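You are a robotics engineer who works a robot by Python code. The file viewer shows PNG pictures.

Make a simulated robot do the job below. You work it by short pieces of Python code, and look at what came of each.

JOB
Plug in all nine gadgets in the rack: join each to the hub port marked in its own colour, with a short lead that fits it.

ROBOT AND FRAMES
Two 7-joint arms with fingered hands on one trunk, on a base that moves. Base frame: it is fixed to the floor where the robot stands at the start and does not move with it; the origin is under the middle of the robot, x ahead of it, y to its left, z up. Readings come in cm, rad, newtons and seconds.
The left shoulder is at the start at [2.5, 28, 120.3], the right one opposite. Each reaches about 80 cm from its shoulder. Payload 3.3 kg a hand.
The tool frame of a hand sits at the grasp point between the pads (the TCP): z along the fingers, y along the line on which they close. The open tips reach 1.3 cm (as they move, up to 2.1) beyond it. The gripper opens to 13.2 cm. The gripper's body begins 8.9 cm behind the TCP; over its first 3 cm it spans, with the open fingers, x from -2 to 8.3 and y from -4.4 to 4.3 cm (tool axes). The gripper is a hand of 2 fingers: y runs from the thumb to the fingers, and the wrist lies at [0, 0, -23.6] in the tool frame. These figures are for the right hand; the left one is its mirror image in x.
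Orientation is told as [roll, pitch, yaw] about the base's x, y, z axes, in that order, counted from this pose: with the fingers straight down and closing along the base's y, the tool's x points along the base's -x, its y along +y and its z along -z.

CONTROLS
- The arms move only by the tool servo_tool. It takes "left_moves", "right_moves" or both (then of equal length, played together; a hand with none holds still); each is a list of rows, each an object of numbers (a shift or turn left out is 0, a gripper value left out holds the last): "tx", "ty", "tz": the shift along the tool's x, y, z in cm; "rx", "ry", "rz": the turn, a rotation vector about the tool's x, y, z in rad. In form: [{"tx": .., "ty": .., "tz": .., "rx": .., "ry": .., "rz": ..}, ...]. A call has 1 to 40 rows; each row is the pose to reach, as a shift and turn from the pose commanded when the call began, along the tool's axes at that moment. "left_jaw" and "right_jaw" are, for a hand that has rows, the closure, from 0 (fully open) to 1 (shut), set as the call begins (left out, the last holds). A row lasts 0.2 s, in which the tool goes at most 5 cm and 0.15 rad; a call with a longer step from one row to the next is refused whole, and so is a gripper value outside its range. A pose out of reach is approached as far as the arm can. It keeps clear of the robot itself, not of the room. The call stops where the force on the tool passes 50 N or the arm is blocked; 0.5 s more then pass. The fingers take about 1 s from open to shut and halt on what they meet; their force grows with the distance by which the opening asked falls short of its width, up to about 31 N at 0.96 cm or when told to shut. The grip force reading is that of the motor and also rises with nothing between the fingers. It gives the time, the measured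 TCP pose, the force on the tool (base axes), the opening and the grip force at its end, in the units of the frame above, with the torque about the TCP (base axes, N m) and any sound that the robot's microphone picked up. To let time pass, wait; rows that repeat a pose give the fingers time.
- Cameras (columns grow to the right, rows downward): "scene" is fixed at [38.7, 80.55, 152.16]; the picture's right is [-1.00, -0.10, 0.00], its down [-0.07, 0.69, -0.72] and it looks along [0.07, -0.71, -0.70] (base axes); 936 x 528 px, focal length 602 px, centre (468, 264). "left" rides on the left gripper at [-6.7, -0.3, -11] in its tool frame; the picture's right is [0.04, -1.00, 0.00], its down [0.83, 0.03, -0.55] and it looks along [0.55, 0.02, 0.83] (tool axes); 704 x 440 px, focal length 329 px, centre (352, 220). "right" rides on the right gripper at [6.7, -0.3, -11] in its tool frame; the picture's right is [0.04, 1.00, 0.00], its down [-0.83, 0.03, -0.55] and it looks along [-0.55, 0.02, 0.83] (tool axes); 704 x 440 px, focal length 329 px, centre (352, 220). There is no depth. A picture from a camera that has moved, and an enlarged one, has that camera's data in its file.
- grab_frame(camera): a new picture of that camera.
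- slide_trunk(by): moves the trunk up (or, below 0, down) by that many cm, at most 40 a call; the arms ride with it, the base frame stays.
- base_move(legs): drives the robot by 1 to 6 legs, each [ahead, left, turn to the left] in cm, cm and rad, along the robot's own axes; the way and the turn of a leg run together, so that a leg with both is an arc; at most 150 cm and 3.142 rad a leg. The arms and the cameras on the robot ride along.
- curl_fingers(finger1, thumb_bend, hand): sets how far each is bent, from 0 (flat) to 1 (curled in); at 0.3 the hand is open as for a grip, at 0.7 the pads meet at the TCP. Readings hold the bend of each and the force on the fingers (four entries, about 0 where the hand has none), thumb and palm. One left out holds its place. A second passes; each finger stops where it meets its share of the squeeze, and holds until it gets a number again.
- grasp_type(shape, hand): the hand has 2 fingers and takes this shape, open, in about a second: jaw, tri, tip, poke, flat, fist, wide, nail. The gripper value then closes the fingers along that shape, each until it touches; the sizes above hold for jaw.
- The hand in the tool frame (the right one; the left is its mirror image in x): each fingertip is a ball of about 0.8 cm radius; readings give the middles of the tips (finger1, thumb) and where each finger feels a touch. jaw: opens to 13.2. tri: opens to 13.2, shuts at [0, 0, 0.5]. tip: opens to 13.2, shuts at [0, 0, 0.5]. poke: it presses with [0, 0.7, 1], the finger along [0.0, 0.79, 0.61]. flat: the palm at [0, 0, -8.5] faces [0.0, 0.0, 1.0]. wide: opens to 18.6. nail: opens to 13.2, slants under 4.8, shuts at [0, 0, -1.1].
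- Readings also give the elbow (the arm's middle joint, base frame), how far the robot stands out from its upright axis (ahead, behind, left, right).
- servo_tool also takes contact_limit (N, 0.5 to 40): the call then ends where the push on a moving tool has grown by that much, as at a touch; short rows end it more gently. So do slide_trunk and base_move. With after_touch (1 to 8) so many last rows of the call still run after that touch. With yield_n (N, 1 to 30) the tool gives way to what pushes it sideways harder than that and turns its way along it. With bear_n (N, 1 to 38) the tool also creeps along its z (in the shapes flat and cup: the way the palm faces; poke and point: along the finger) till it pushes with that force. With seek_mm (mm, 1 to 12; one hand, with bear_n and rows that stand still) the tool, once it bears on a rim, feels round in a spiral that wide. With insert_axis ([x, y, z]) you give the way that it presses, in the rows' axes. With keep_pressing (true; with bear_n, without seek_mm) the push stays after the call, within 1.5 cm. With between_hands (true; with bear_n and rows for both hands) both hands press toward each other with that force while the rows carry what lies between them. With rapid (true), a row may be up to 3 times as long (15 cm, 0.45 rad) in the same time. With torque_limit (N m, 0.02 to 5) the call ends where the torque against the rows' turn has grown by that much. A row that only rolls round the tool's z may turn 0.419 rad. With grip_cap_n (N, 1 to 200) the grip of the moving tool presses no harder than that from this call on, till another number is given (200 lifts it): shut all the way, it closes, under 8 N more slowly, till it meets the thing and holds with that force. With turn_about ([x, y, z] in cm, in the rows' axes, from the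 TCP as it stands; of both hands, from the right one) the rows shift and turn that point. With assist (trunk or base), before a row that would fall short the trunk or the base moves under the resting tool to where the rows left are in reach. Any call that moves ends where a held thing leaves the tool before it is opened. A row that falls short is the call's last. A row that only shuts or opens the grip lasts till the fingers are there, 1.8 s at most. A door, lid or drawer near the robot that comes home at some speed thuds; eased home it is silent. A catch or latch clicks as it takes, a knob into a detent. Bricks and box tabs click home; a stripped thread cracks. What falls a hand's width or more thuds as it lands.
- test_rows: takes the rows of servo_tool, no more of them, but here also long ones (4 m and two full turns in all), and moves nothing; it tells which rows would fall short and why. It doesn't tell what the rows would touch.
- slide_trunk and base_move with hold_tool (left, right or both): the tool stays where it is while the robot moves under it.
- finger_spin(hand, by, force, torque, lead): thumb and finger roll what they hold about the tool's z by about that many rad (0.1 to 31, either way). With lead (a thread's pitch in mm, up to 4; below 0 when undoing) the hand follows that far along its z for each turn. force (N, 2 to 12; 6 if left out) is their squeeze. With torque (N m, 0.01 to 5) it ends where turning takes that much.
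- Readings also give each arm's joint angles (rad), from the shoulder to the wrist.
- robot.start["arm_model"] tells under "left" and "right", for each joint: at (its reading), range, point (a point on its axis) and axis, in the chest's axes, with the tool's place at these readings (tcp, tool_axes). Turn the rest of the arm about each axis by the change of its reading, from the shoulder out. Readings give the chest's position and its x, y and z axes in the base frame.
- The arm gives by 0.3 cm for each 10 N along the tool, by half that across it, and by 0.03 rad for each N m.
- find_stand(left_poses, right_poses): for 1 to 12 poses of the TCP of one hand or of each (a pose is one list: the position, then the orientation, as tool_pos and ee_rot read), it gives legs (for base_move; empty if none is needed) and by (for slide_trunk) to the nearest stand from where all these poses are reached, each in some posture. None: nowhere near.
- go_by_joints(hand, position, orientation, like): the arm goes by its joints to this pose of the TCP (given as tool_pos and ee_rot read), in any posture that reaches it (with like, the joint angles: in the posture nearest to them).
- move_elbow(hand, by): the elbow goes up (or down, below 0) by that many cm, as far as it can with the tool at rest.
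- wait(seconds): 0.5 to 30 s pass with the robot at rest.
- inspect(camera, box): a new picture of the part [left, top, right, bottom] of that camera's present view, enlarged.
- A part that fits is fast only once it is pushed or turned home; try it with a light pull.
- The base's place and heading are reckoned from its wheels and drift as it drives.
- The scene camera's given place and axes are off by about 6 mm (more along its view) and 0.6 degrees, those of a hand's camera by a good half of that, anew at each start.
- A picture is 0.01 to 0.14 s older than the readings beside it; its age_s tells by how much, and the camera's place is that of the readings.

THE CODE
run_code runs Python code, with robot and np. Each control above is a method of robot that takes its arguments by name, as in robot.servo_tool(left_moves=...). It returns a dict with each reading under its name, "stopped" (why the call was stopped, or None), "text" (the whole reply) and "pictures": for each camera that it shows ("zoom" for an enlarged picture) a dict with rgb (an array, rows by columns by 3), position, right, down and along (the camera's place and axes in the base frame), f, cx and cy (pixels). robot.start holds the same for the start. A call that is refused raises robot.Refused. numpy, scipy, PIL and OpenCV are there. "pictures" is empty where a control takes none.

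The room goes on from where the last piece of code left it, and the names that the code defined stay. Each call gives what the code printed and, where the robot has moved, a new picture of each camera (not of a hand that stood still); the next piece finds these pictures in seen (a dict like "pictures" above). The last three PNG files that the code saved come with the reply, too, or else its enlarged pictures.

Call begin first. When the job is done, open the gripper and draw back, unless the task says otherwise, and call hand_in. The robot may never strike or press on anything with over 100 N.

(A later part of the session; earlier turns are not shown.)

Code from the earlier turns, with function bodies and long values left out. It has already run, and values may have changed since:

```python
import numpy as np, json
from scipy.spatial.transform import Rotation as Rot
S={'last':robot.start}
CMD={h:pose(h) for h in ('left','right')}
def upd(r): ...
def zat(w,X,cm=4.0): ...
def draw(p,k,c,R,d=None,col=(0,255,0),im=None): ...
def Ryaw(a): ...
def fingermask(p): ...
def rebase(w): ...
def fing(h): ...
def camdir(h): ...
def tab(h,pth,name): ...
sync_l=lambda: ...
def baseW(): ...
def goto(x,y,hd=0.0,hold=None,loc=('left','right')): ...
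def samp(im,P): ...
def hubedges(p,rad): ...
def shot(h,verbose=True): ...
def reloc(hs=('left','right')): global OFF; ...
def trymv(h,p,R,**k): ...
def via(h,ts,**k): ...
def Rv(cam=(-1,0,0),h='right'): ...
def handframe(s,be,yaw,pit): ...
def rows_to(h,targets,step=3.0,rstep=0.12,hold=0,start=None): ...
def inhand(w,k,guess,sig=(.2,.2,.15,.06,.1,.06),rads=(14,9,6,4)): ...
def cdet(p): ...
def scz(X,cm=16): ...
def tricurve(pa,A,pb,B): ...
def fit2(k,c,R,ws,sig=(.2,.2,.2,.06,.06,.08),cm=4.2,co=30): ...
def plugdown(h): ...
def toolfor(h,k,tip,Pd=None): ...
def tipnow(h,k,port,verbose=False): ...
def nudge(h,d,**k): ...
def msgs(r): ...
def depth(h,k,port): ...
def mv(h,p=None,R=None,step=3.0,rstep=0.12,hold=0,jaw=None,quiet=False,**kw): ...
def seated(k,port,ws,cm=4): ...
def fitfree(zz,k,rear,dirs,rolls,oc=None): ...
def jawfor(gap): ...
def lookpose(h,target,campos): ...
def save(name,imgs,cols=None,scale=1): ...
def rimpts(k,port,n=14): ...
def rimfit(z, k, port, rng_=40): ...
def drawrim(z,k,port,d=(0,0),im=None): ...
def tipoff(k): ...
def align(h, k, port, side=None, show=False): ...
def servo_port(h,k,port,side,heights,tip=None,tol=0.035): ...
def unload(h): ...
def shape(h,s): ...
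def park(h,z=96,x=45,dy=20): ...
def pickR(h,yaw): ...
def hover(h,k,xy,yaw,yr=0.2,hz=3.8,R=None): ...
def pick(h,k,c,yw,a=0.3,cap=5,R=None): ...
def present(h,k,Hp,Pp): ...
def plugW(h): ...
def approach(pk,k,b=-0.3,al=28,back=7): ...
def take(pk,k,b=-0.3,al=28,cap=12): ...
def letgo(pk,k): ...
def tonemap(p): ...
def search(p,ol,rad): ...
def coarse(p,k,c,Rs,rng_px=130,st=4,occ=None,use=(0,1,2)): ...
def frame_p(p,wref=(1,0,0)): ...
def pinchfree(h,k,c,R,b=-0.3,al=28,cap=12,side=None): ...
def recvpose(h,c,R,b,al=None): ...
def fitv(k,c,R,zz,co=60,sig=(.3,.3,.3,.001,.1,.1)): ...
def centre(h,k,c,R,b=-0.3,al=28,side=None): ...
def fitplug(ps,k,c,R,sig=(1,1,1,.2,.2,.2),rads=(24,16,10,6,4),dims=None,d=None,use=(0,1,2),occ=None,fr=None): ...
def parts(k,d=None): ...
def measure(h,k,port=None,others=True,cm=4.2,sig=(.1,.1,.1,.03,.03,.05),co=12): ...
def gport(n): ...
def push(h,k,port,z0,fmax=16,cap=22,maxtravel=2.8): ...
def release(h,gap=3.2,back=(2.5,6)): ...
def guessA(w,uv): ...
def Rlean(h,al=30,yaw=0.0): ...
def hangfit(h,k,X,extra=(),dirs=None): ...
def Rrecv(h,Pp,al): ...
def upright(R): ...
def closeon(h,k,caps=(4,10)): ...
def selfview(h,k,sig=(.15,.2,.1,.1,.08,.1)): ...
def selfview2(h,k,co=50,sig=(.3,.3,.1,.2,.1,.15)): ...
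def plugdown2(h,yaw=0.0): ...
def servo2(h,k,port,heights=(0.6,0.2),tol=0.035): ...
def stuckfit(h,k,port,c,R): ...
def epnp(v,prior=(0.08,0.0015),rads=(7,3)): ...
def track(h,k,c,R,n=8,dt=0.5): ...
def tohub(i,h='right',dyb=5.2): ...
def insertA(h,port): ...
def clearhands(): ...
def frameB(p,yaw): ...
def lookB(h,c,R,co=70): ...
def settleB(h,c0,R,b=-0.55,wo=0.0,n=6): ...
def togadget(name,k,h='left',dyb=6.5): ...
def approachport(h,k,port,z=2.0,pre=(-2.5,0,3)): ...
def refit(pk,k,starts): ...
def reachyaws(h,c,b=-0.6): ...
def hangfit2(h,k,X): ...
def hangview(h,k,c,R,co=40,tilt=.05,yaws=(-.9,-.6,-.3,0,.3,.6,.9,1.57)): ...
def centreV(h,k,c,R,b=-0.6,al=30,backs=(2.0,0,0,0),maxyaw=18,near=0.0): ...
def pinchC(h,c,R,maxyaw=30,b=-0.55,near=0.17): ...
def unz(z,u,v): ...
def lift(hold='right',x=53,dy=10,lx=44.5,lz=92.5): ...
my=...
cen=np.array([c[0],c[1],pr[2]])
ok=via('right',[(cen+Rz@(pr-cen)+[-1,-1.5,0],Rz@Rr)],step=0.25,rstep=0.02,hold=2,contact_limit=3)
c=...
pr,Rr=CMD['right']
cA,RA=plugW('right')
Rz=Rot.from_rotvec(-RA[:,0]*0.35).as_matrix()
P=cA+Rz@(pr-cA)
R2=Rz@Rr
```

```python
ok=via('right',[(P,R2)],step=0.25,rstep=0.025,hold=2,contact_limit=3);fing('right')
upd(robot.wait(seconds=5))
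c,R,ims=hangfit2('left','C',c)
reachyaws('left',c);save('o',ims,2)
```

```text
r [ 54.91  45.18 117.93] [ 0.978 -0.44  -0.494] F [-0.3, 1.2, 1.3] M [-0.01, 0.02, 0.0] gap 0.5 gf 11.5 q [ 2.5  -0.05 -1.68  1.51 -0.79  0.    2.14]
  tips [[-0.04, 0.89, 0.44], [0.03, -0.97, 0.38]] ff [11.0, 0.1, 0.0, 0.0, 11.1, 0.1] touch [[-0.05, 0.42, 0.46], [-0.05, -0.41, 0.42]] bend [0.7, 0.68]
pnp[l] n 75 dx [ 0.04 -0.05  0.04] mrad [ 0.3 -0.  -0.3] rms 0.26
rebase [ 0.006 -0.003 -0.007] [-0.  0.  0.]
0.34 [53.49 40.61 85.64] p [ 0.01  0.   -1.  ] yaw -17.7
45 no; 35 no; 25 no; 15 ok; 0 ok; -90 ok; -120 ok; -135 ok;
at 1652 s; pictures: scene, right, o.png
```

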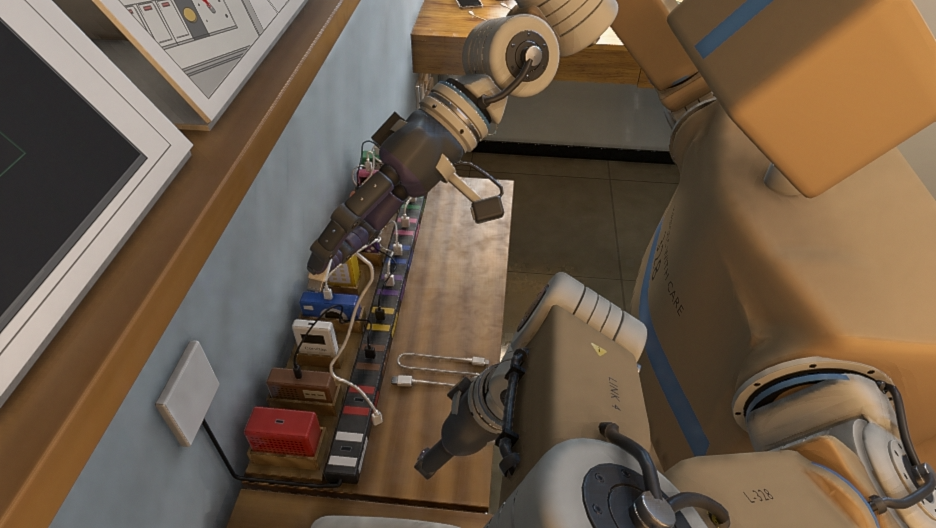

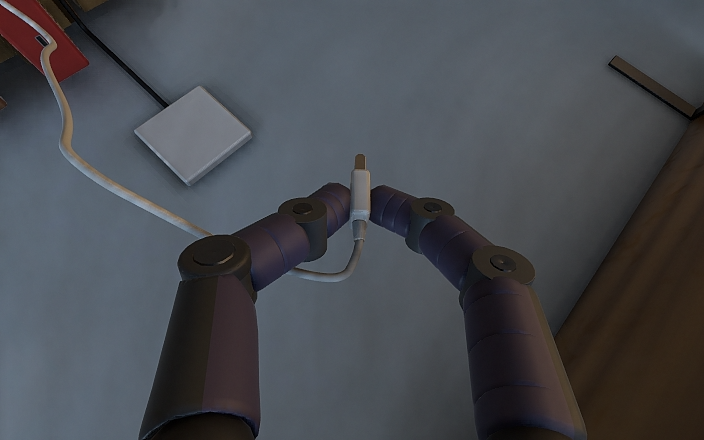

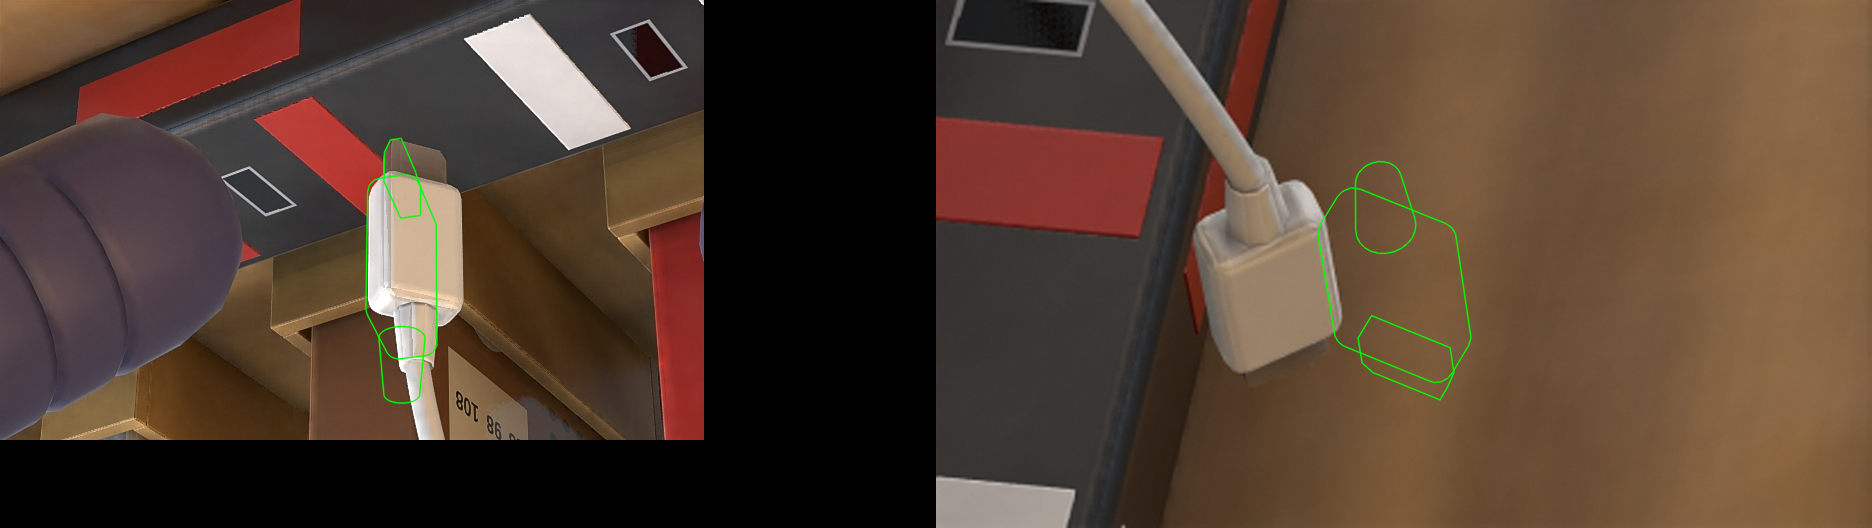

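```python
c,R,ims=hangfit2('left','C',np.array([54.85,40.0,84.7]))
def testyaw(h,c,yw_):
    Rq=Rlean(h,30,np.radians(yw_));pq=c+[0,0,0.6]-0.45*Rq[:,2];side=Rq[:,0]*camdir(h)
    t=robot.test_rows(**{h+'_moves':rows_to(h,[(pq-4*Rq[:,2]+1.2*side,Rq),(pq,Rq)],step=8,rstep=0.25)})['text'];return 'short' not in t
pr,Rr=CMD['right']
for d in ([0,0,0],[2,0,0],[0,4,0],[2,3,0],[2,5,0],[3,5,0],[0,7,0],[0,4,-2]):
    print(d,[ (y,testyaw('left',c+d,y)) for y in (30,35,38)],'short' not in robot.test_rows(right_moves=rows_to('right',[(pr+d+[0,0,.01],Rr)],step=8))['text'])
save('o',ims,2)
```

```text
pnp[l] n 75 dx [ 0.04 -0.04  0.04] mrad [ 0.3 -0.  -0.3] rms 0.26
rebase [-0.003  0.002  0.004] [-0.  0. -0.]
0.99 [55.   39.9  84.35] p [ 0.   -0.01 -1.  ] yaw 34.7
[0, 0, 0] [(30, False), (35, False), (38, False)] True
[2, 0, 0] [(30, False), (35, False), (38, False)] True
[0, 4, 0] [(30, False), (35, False), (38, False)] True
[2, 3, 0] [(30, False), (35, False), (38, False)] True
[2, 5, 0] [(30, False), (35, False), (38, False)] True
[3, 5, 0] [(30, False), (35, False), (38, False)] True
[0, 7, 0] [(30, False), (35, False), (38, False)] False
[0, 4, -2] [(30, False), (35, False), (38, False)] True
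at 1664 s; pictures: scene, o.png
```

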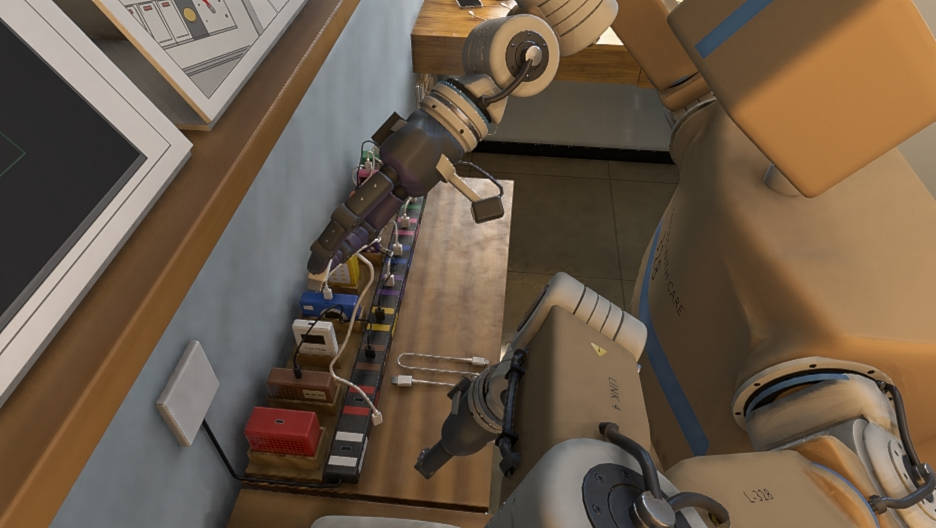

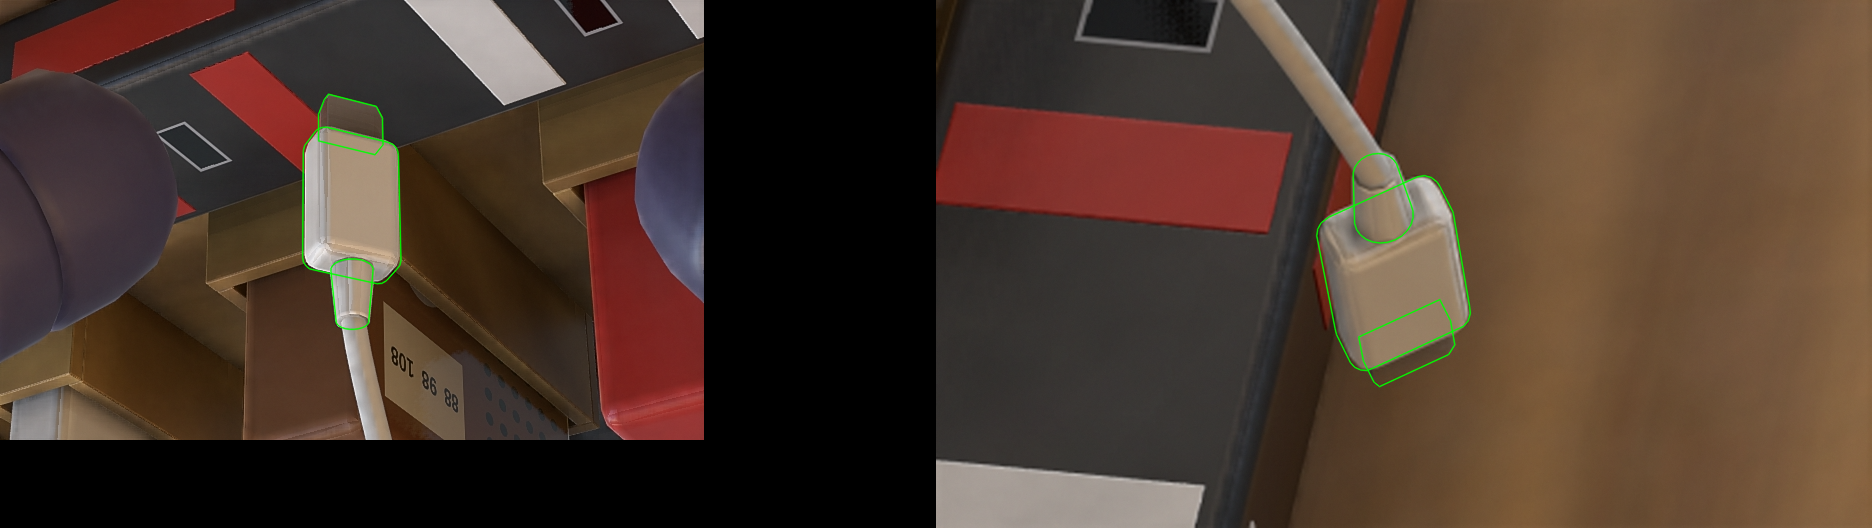

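```python
for y in (28,25,22,20,18,15):
    Rq=Rlean('left',30,np.radians(y));pq=c+[0,0,0.6]-0.45*Rq[:,2];side=Rq[:,0]*camdir('left')
    print(y,robot.test_rows(left_moves=rows_to('left',[(pq-4*Rq[:,2]+1.2*side,Rq),(pq,Rq)],step=8,rstep=0.25))['text'][:330].replace('\n',' '))
print(S['last']['left_joint angles'],S['last']['left_elbow'],S['last']['right_elbow'],S['last']['chest position'],S['last']['trunk travel left (down, up)'])
```

```text
28 left hand would fall short: row 4, 5 (row 4: the arm would meet the robot's body; short by 1.8 cm and 0.175 rad; the last pose is in reach with the trunk moved by 5.0 cm; with assist the robot looks for a place from which the rows are in reach) left fingertips at the last pose, as now bent (base frame): [[55.8, 37.6, 84.9], [53.
25 left hand would fall short: row 4, 5 (row 4: the arm would meet the robot's body; short by 1.2 cm and 0.105 rad; the last pose is in reach with the trunk moved by 5.0 cm; with assist the robot looks for a place from which the rows are in reach) left fingertips at the last pose, as now bent (base frame): [[55.7, 37.5, 84.9], [53.
22 left hand would fall short: row 4, 5 (row 4: the arm would meet the robot's body; short by 1.1 cm and 0.105 rad; another posture of the arm reaches the last pose; with assist the robot looks for a place from which the rows are in reach) left fingertips at the last pose, as now bent (base frame): [[55.6, 37.4, 84.9], [53.8, 41.8,
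20 left hand would fall short: row 4, 5 (row 4: the arm would meet the robot's body; short by 0.5 cm and 0.035 rad; another posture of the arm reaches the last pose; with assist the robot looks for a place from which the rows are in reach) left fingertips at the last pose, as now bent (base frame): [[55.5, 37.4, 84.9], [53.9, 41.8,
18 left hand would fall short: row 4, 5 (row 4: the arm would meet the robot's body; short by 0.4 cm and 0.035 rad; another posture of the arm reaches the last pose; with assist the robot looks for a place from which the rows are in reach) left fingertips at the last pose, as now bent (base frame): [[55.4, 37.4, 84.9], [53.9, 41.8,
15 left hand would fall short: row 5 (row 5: the arm would meet the robot's body; short by 4.2 cm and 0.0 rad; another posture of the arm reaches the last pose; with assist the robot looks for a place from which the rows are in reach) left fingertips at the last pose, as now bent (base frame): [[55.3, 37.3, 84.9], [54.1, 41.9, 84.9
[2.283, 0.543, -1.895, 2.489, -1.084, -0.103, 1.438] [34.35, 70.29, 126.05] [32.55, 6.19, 132.29] [11.46, 29.54, 110.81] [-38.9, 37.2]
at 1667 s; pictures: scene
```

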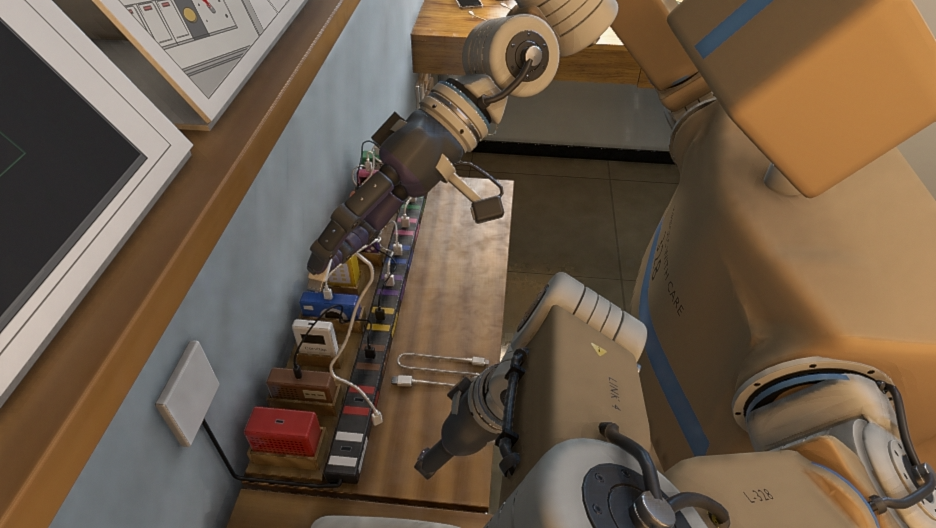

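```python
pr,Rr=CMD['right'];cA,RA=plugW('right');Rz=Rot.from_rotvec(RA[:,0]*0.55).as_matrix()
P=cA+Rz@(pr-cA)+[-1.5,0,0];R2=Rz@Rr
for d in (9,14,23.6): print(d,(P-d*R2[:,2]).round(1))
print('cam',P+R2@np.array([6.7,-.3,-11]))
ok=via('right',[(P,R2)],step=0.25,rstep=0.03,hold=2,contact_limit=3);fing('right')
if ok:
    upd(robot.wait(seconds=5))
    c,R,ims=hangfit2('left','C',np.array([51.5,39.6,84.7]))
    print([(y,testyaw('left',c,y)) for y in (20,25,30,35)]);save('o',ims,2)
```

```text
9 [ 48.5  41.3 124.3]
14 [ 45.8  39.  127.8]
23.6 [ 40.5  34.6 134.4]
cam [ 42.69   45.106 125.018]
r [ 53.35  45.26 118.02] [ 0.798 -0.071 -0.818] F [0.0, 0.2, -1.1] M [-0.01, -0.01, 0.03] gap 0.5 gf 12.4 q [ 2.56 -0.27 -1.6   1.08 -1.11  0.34  2.45]
  tips [[-0.04, 0.89, 0.44], [0.03, -0.97, 0.38]] ff [11.1, 0.0, 0.0, 0.0, 11.1, 0.1] touch [[-0.06, 0.32, 0.46], [0.02, -0.42, 0.37]] bend [0.7, 0.68]
pnp[l] n 66 dx [ 0.03 -0.04  0.03] mrad [ 0.3  0.  -0.2] rms 0.25
rebase [-0.005  0.002  0.005] [ 0. -0. -0.]
0.46 [52.14 39.94 84.54] p [ 0. -0. -1.] yaw 139.6
[(20, True), (25, False), (30, False), (35, False)]
at 1680 s; pictures: scene, right, o.png
```

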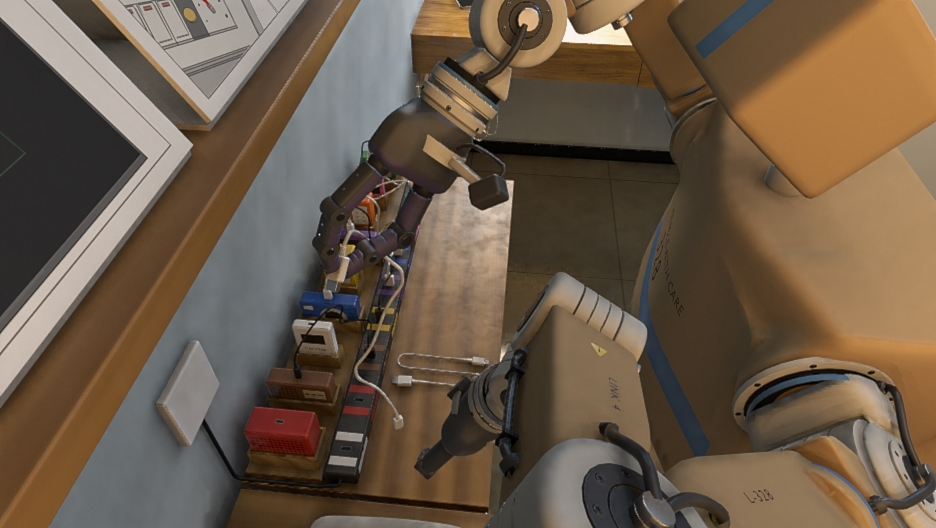

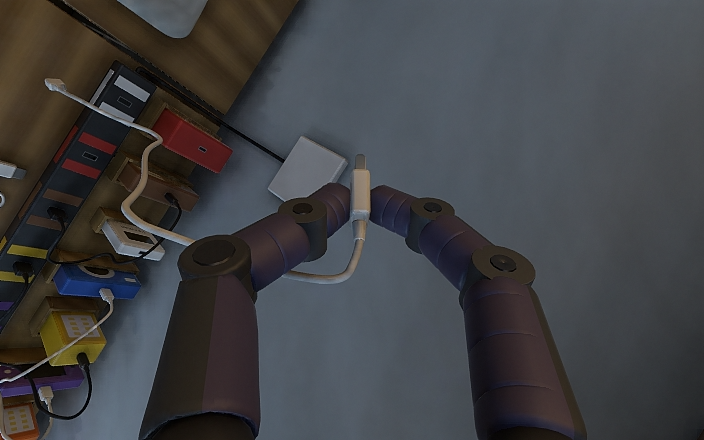

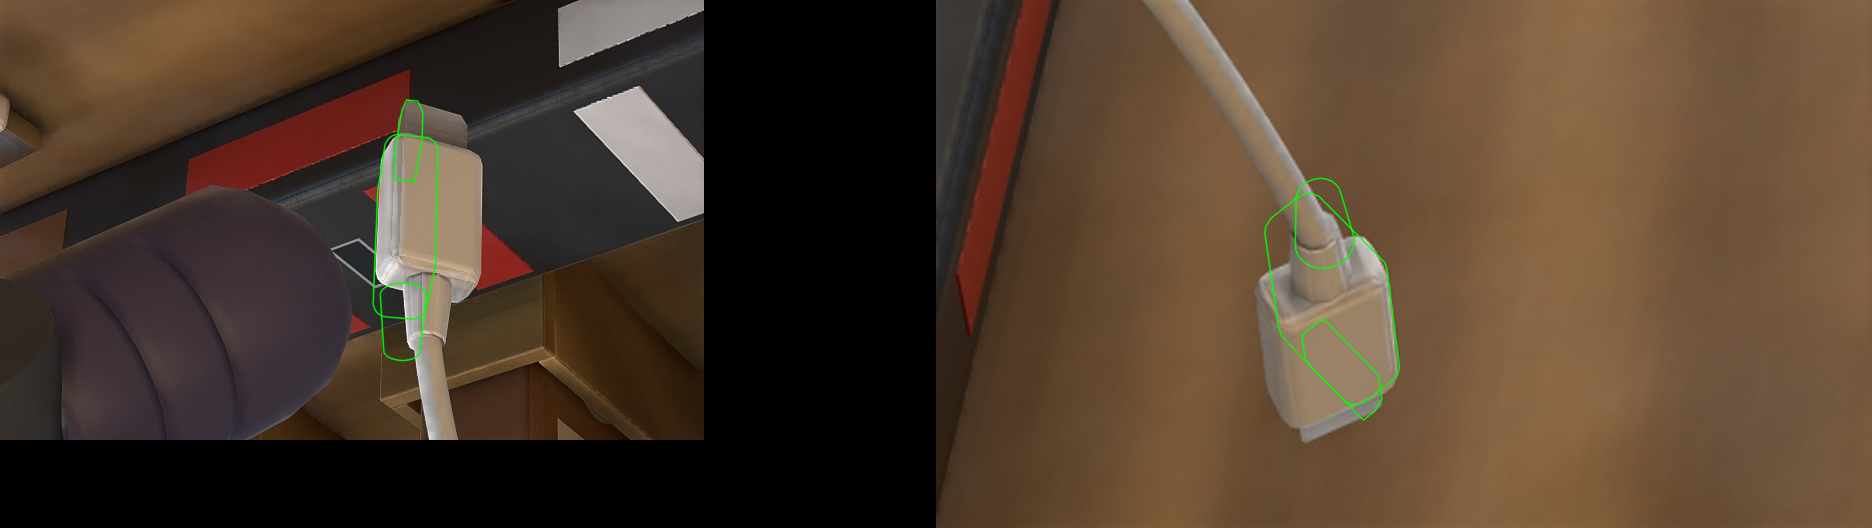

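```python
c,R,ims=hangfit2('left','C',np.array([52.2,40.2,84.4]))
print([(y,testyaw('left',c,y)) for y in (20,22,24)])
my=max([y for y in (18,20,22,24) if testyaw('left',c,y)]);print(my)
Rq=Rlean('left',30,np.radians(my-6));pq=c+[0,0,0.6]-0.45*Rq[:,2];side=Rq[:,0]*camdir('left')
ok=via('left',[(pq-5.5*Rq[:,2]+2.5*side,Rq)],step=1.2,rstep=0.08,hold=1)
if ok:
    c,R,im=centreV('left','C',c,R,b=-0.55,backs=(4.0,),maxyaw=my);ims.append(im)
save('o',ims,2)
```

```text
pnp[l] n 68 dx [ 0.03 -0.04  0.03] mrad [ 0.4  0.1 -0.1] rms 0.26
rebase [-0.002 -0.001  0.003] [ 0.  0. -0.]
0.98 [52.13 40.29 84.56] p [ 0.02 -0.01 -1.  ] yaw 32.8
[(20, True), (22, True), (24, True)]
24
l [47.13 38.54 88.97] [ 0.001  0.526 -2.829] F [0.0, 0.4, 0.2] M [-0.02, 0.01, -0.01] gap 3.09 gf 0.2 q [ 2.33 -0.21 -1.95  2.08 -1.23  0.06  2.52]
  >> ['left hand out of reach, approached as far as the arm can: row 4 (row 4: the arm would meet the other arm; short by 0.4 cm and 0.035 rad)']
moved [-0.   -0.02  0.01] z 84.56 yaw 36.9 tilt [0.013 0.004] q 0.96 n 91
  err [3.05 3.33 0.71]
at 1684 s; pictures: scene, left, o.png
```

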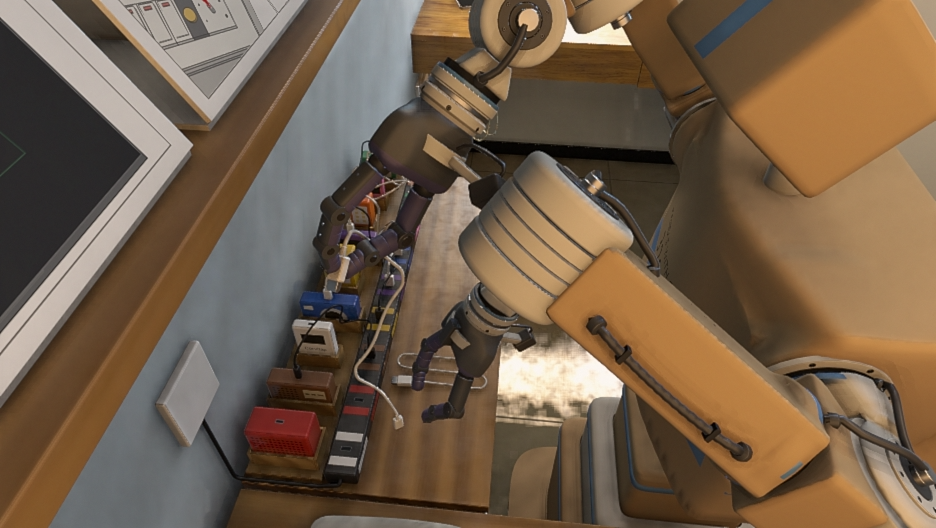

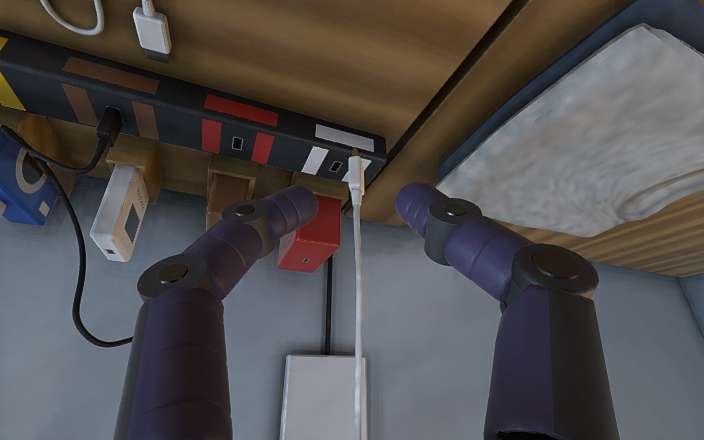

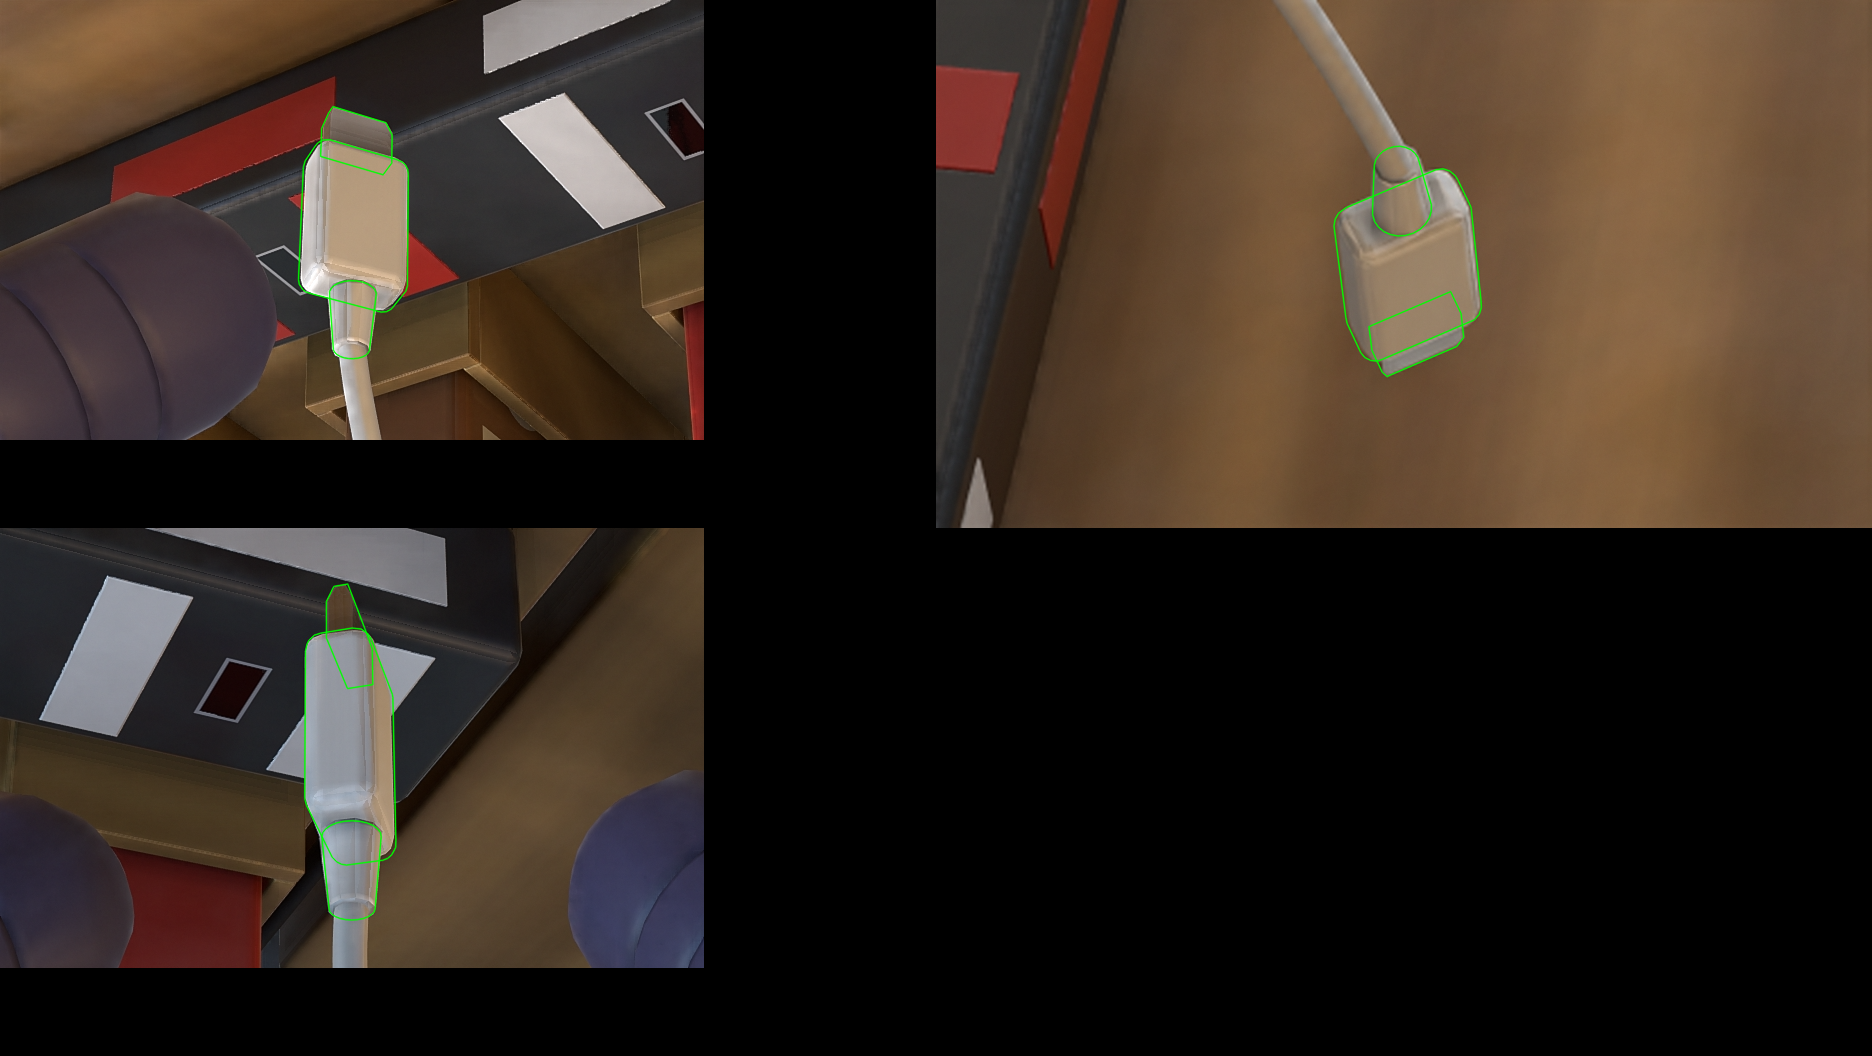

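```python
print(S['last']['left_elbow'])
r=upd(robot.move_elbow(hand='left',by=-10));print(r['text'][:200]);print(r['left_elbow'],r['left_joint angles'])
w=shot('left');rebase(w)
print([(y,testyaw('left',c,y)) for y in (20,25,30,35)])
```

```text
[36.39, 48.9, 126.19]
clock: 1684.7
left_tool_pos: [48.48, 38.37, 88.37]
left_ee_rot: [0.018, 0.535, -2.699]
left_wrist_force: [-0.5, 0.3, -0.1]
left_moment: [0.0, 0.0, -0.01]
left_finger_gap: 3.09
left_gripper_force: 0.0

[36.39, 48.9, 126.19] [2.246, -0.222, -1.953, 1.972, -1.318, 0.061, 2.538]
pnp[l] n 95 dx [-0.05  0.07  0.19] mrad [-0.4 -0.3  1.6] rms 0.25
rebase [-0.004 -0.001 -0.003] [ 0.001  0.    -0.001]
[(20, True), (25, False), (30, False), (35, False)]
at 1685 s; pictures: scene
```

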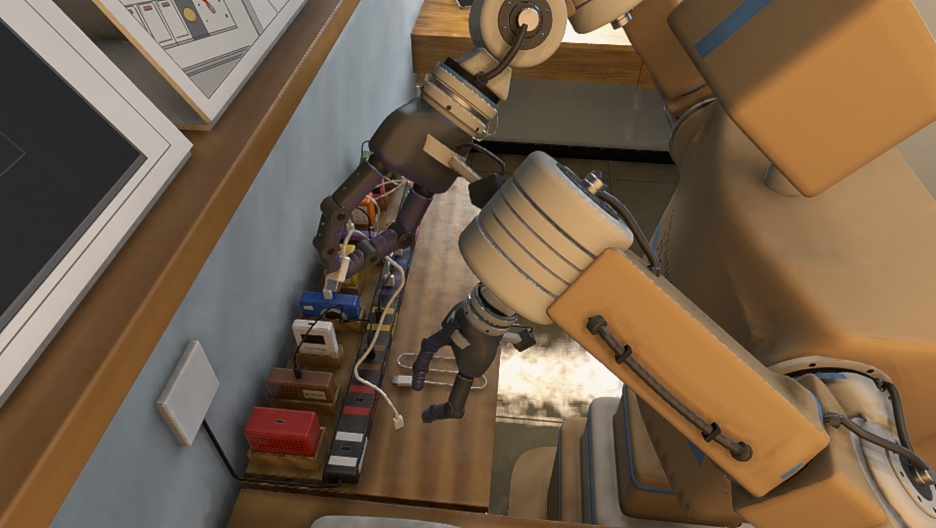

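```python
c,R,ims=pinchC('left',c,R,maxyaw=20,near=0.1)
save('o',ims,2)
```

```text
moved [-0.    0.02  0.01] z 84.56 yaw 36.7 tilt [0.017 0.003] q 0.99 n 96
  err [2.88 2.76 0.91]
moved [-0.   -0.02  0.02] z 84.56 yaw 36.0 tilt [0.016 0.007] q 1.0 n 79
  err [1.37 1.43 0.38]
moved [-0.   -0.   -0.01] z 84.56 yaw 35.8 tilt [0.023 0.003] q 0.98 n 81
  err [-0.04 -0.03 -0.05]
  tips [[0.06, 0.81, 0.57], [-0.01, -0.48, 0.53]] ff [0.1, 0.1, 0.0, 0.0, 0.0, 0.0] touch None bend [0.7, 0.7]
pinch in plug [-0.75 -0.13  0.31] closing [ 0.068 -0.293  0.954] alpha 30.8 q 0.55
at 1694 s; pictures: scene, left, o.png
```

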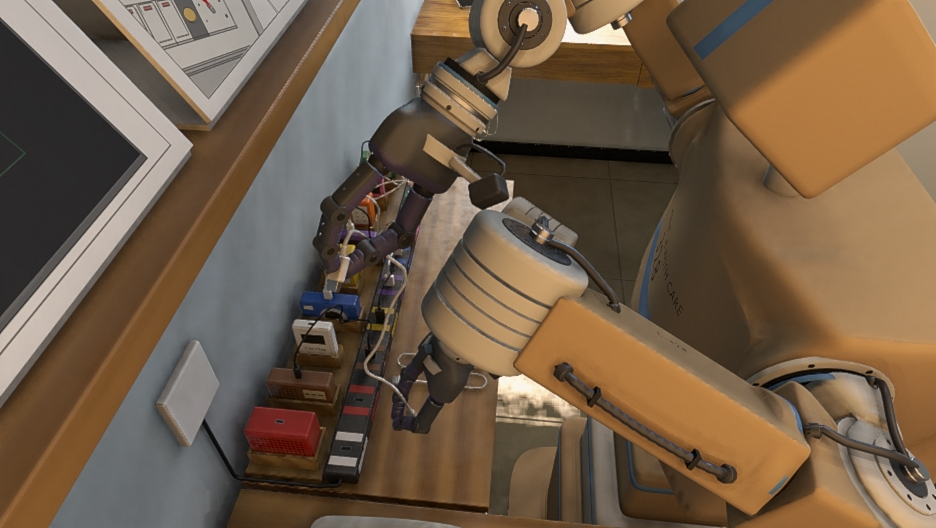

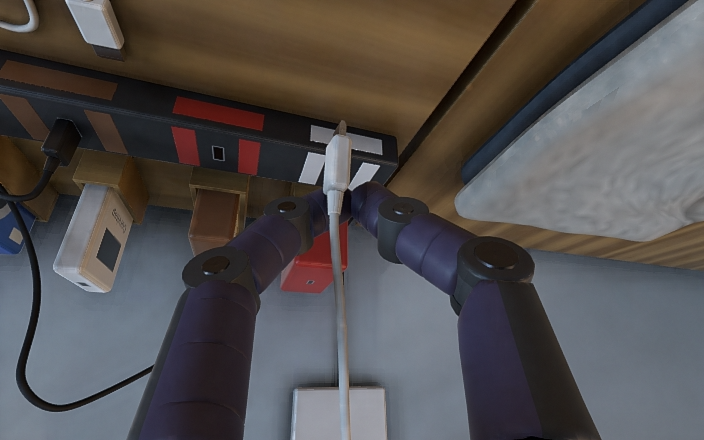

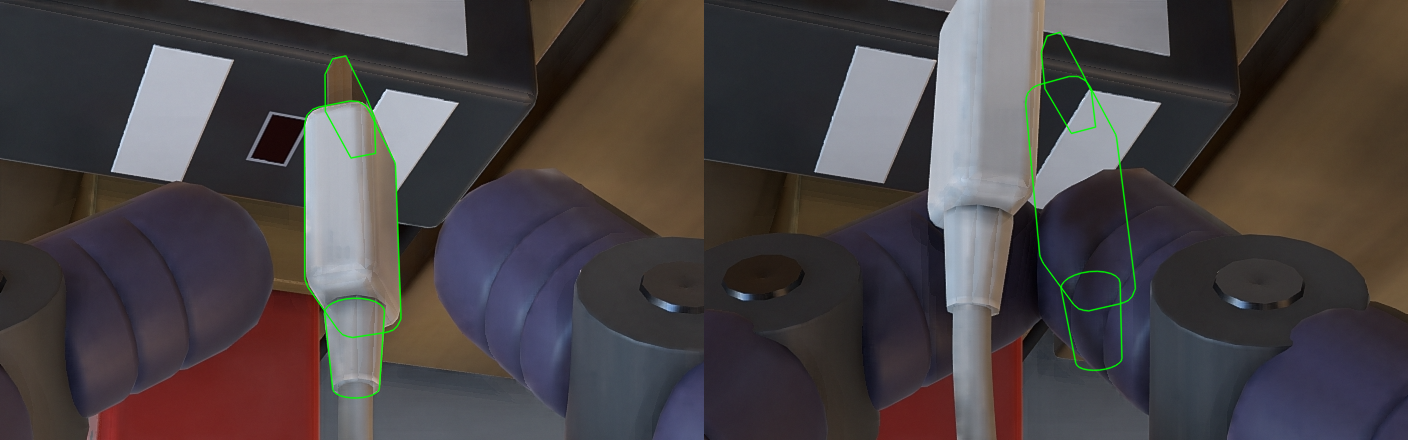

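```python
mv('left',jaw=jawfor(3.1),hold=5,grip_cap_n=200,quiet=True)
Rq=Rlean('left',30,0.0);pq=c+[0,0,0.6]-0.45*Rq[:,2];side=Rq[:,0]*camdir('left')
p0,R0=CMD['left']
ok=via('left',[(p0-3*R0[:,2]+2*R0[:,0]*camdir('left'),R0),(pq-6*Rq[:,2]+3*side,Rq)],step=0.8,rstep=0.08,hold=1)
upd(robot.wait(seconds=6))
c,R,ims=hangfit2('left','C',c);save('o',ims,2)
```

```text
NO left hand would fall short: row 1 (row 1: the arm would meet the other arm; short by 2.3 cm and 0.0 rad; another posture of the arm reaches the last pose; with assist the robot looks for a place from which the rows are in reach)
left fingertips at the last pose, as now bent (base frame): [[46.3, 37.5, 88.6], [46.1, 42.1, 88.7]]
pnp[l] n 76 dx [ 0.12 -0.05  0.03] mrad [0.4 0.2 0.3] rms 0.17
rebase [ 0.005  0.001 -0.006] [-0. -0.  0.]
0.79 [51.77 40.3  84.37] p [-0.12 -0.   -0.99] yaw 94.9
at 1706 s; pictures: scene, left, o.png
```

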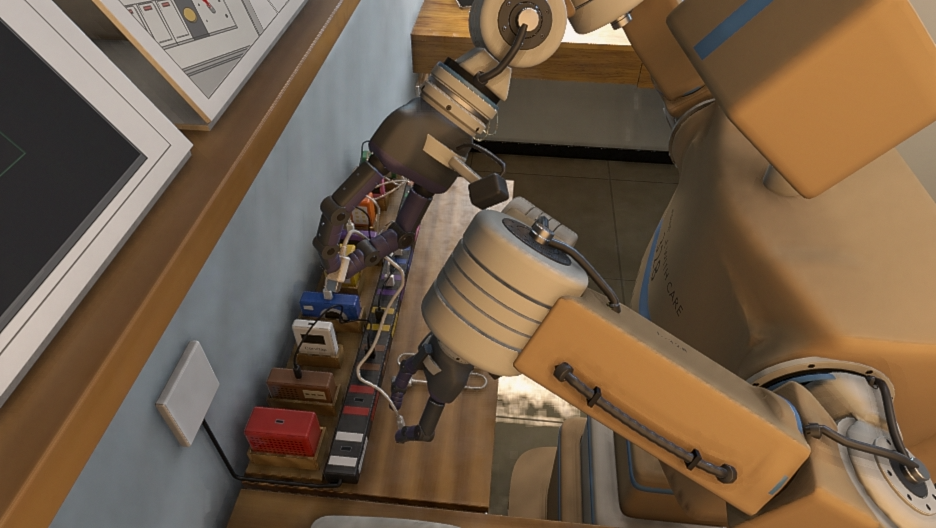

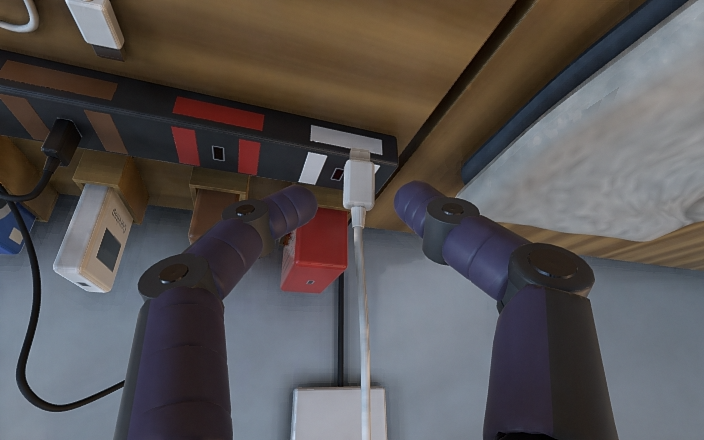

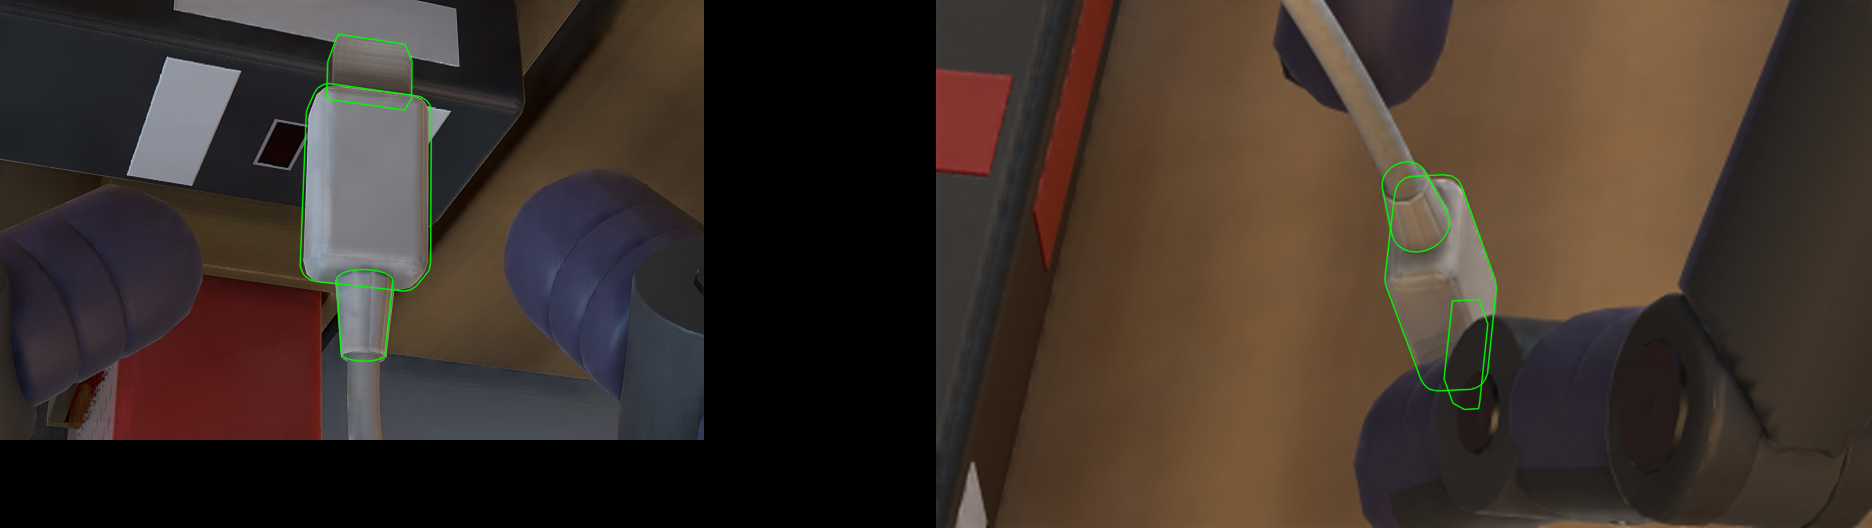

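```python
p0,R0=CMD['left'];f=R0[:,2]*[1,1,0];f/=np.linalg.norm(f)
ts=[]
for yw_ in (10,-20,-50,-85):
    Rq=Rlean('left',30,np.radians(yw_));pq=c+[0,0,0.6]-0.45*Rq[:,2];side=Rq[:,0]*camdir('left');ff=Rq[:,2]*[1,1,0]*2
    ts.append((pq-4.5*ff+[0,0,0.5 if yw_>0 else 2.5],Rq))
ok=via('left',[(p0-2.2*f,R0)]+ts,step=0.8,rstep=0.08,hold=1)
upd(robot.wait(seconds=4))
c,R,ims=hangfit2('left','C',c);save('o',ims,2)
```

```text
l [51.23 44.99 87.69] [0.194 0.546 1.72 ] F [-0.4, 0.0, 0.2] M [0.02, -0.01, 0.02] gap 2.89 gf 0.1 q [ 2.04  0.71 -2.03  1.9  -0.76  0.36 -0.16]
pnp[l] n 48 dx [ 0.19 -0.07 -0.13] mrad [ 0.1  0.2 -0. ] rms 0.15
rebase [-0.072  0.148 -0.063] [0.001 0.002 0.006]
0.32 [51.79 40.4  84.9 ] p [-0.04 -0.02 -1.  ] yaw 110.9
at 1718 s; pictures: scene, left, o.png
```

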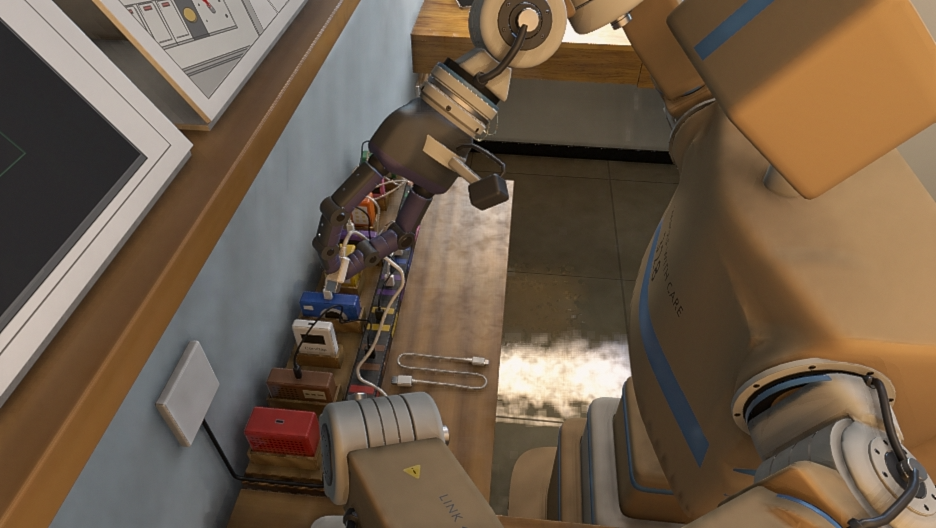

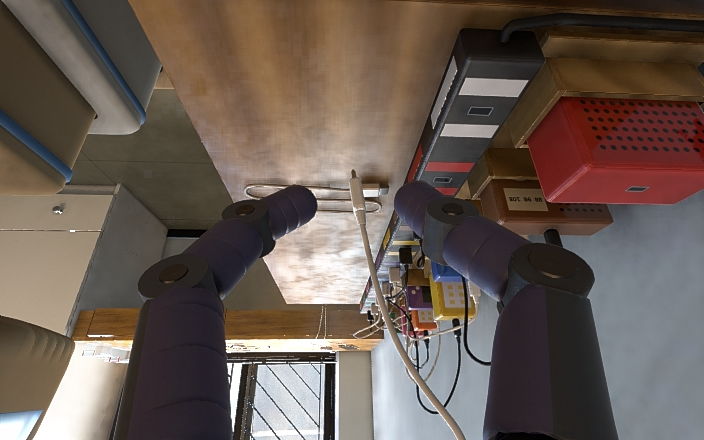

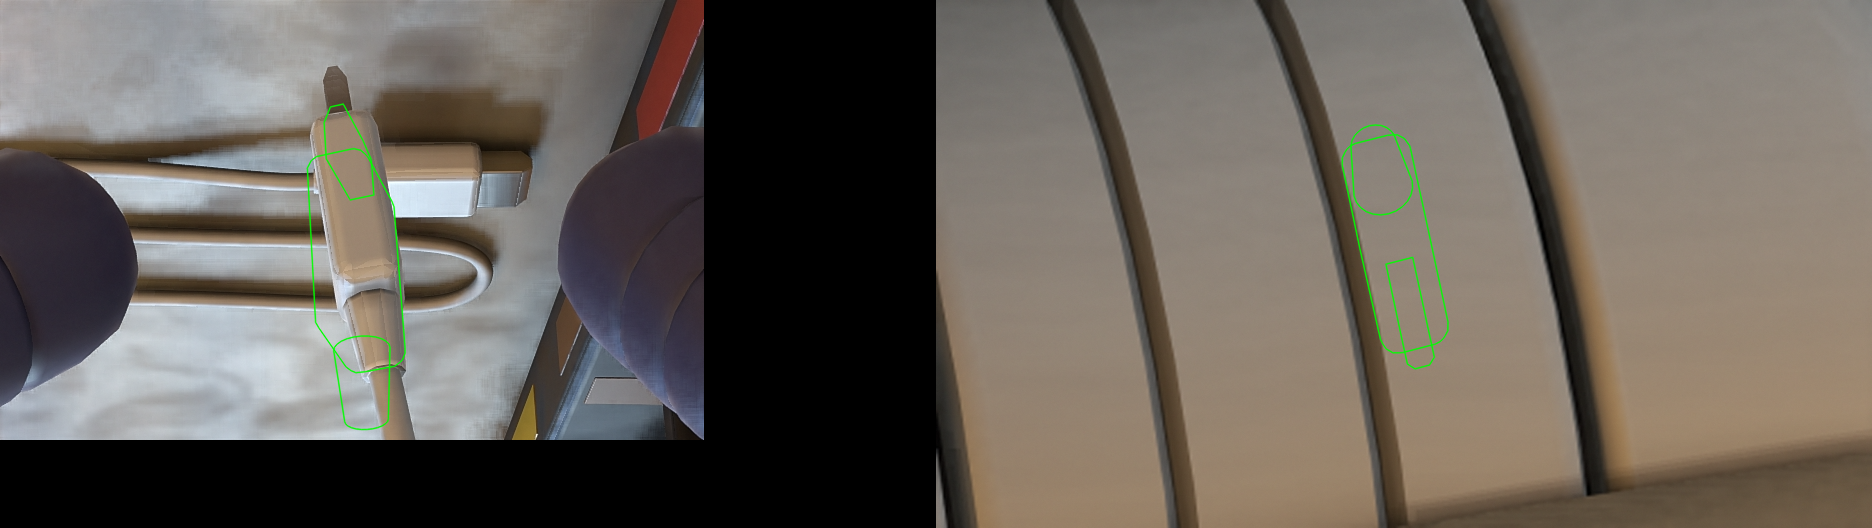

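```python
c=np.array([51.77,40.3,84.4]);p=np.array([-0.15,0,-0.99]);p/=np.linalg.norm(p);R=frameB(p,np.radians(95))
w=shot('left');wr=shot('right');zz=[zat(w,c,4.2),zat(wr,c,4.2)];oc=[fingermask(z) for z in zz]
c,R,_,q=fitplug(zz,'C',c,R,sig=(.15,.2,.2,.1,.05,.05),rads=(14,9,6,4),occ=oc);print(q,c,R[:,0],np.degrees(np.arctan2(R[1,1],R[0,1])))
save('o',[draw(z,'C',c,R) for z in zz],2)
```

```text
pnp[l] n 48 dx [ 0.19 -0.07 -0.13] mrad [ 0.   0.2 -0.1] rms 0.14
pnp[r] n 92 dx [-0.07 -0.07  0.14] mrad [ 1.3 -0.  -0.1] rms 0.12
0.9205298013245033 [51.817 40.308 84.359] [-0.136 -0.014 -0.991] 94.92876035986933
at 1718 s; pictures: o.png
```

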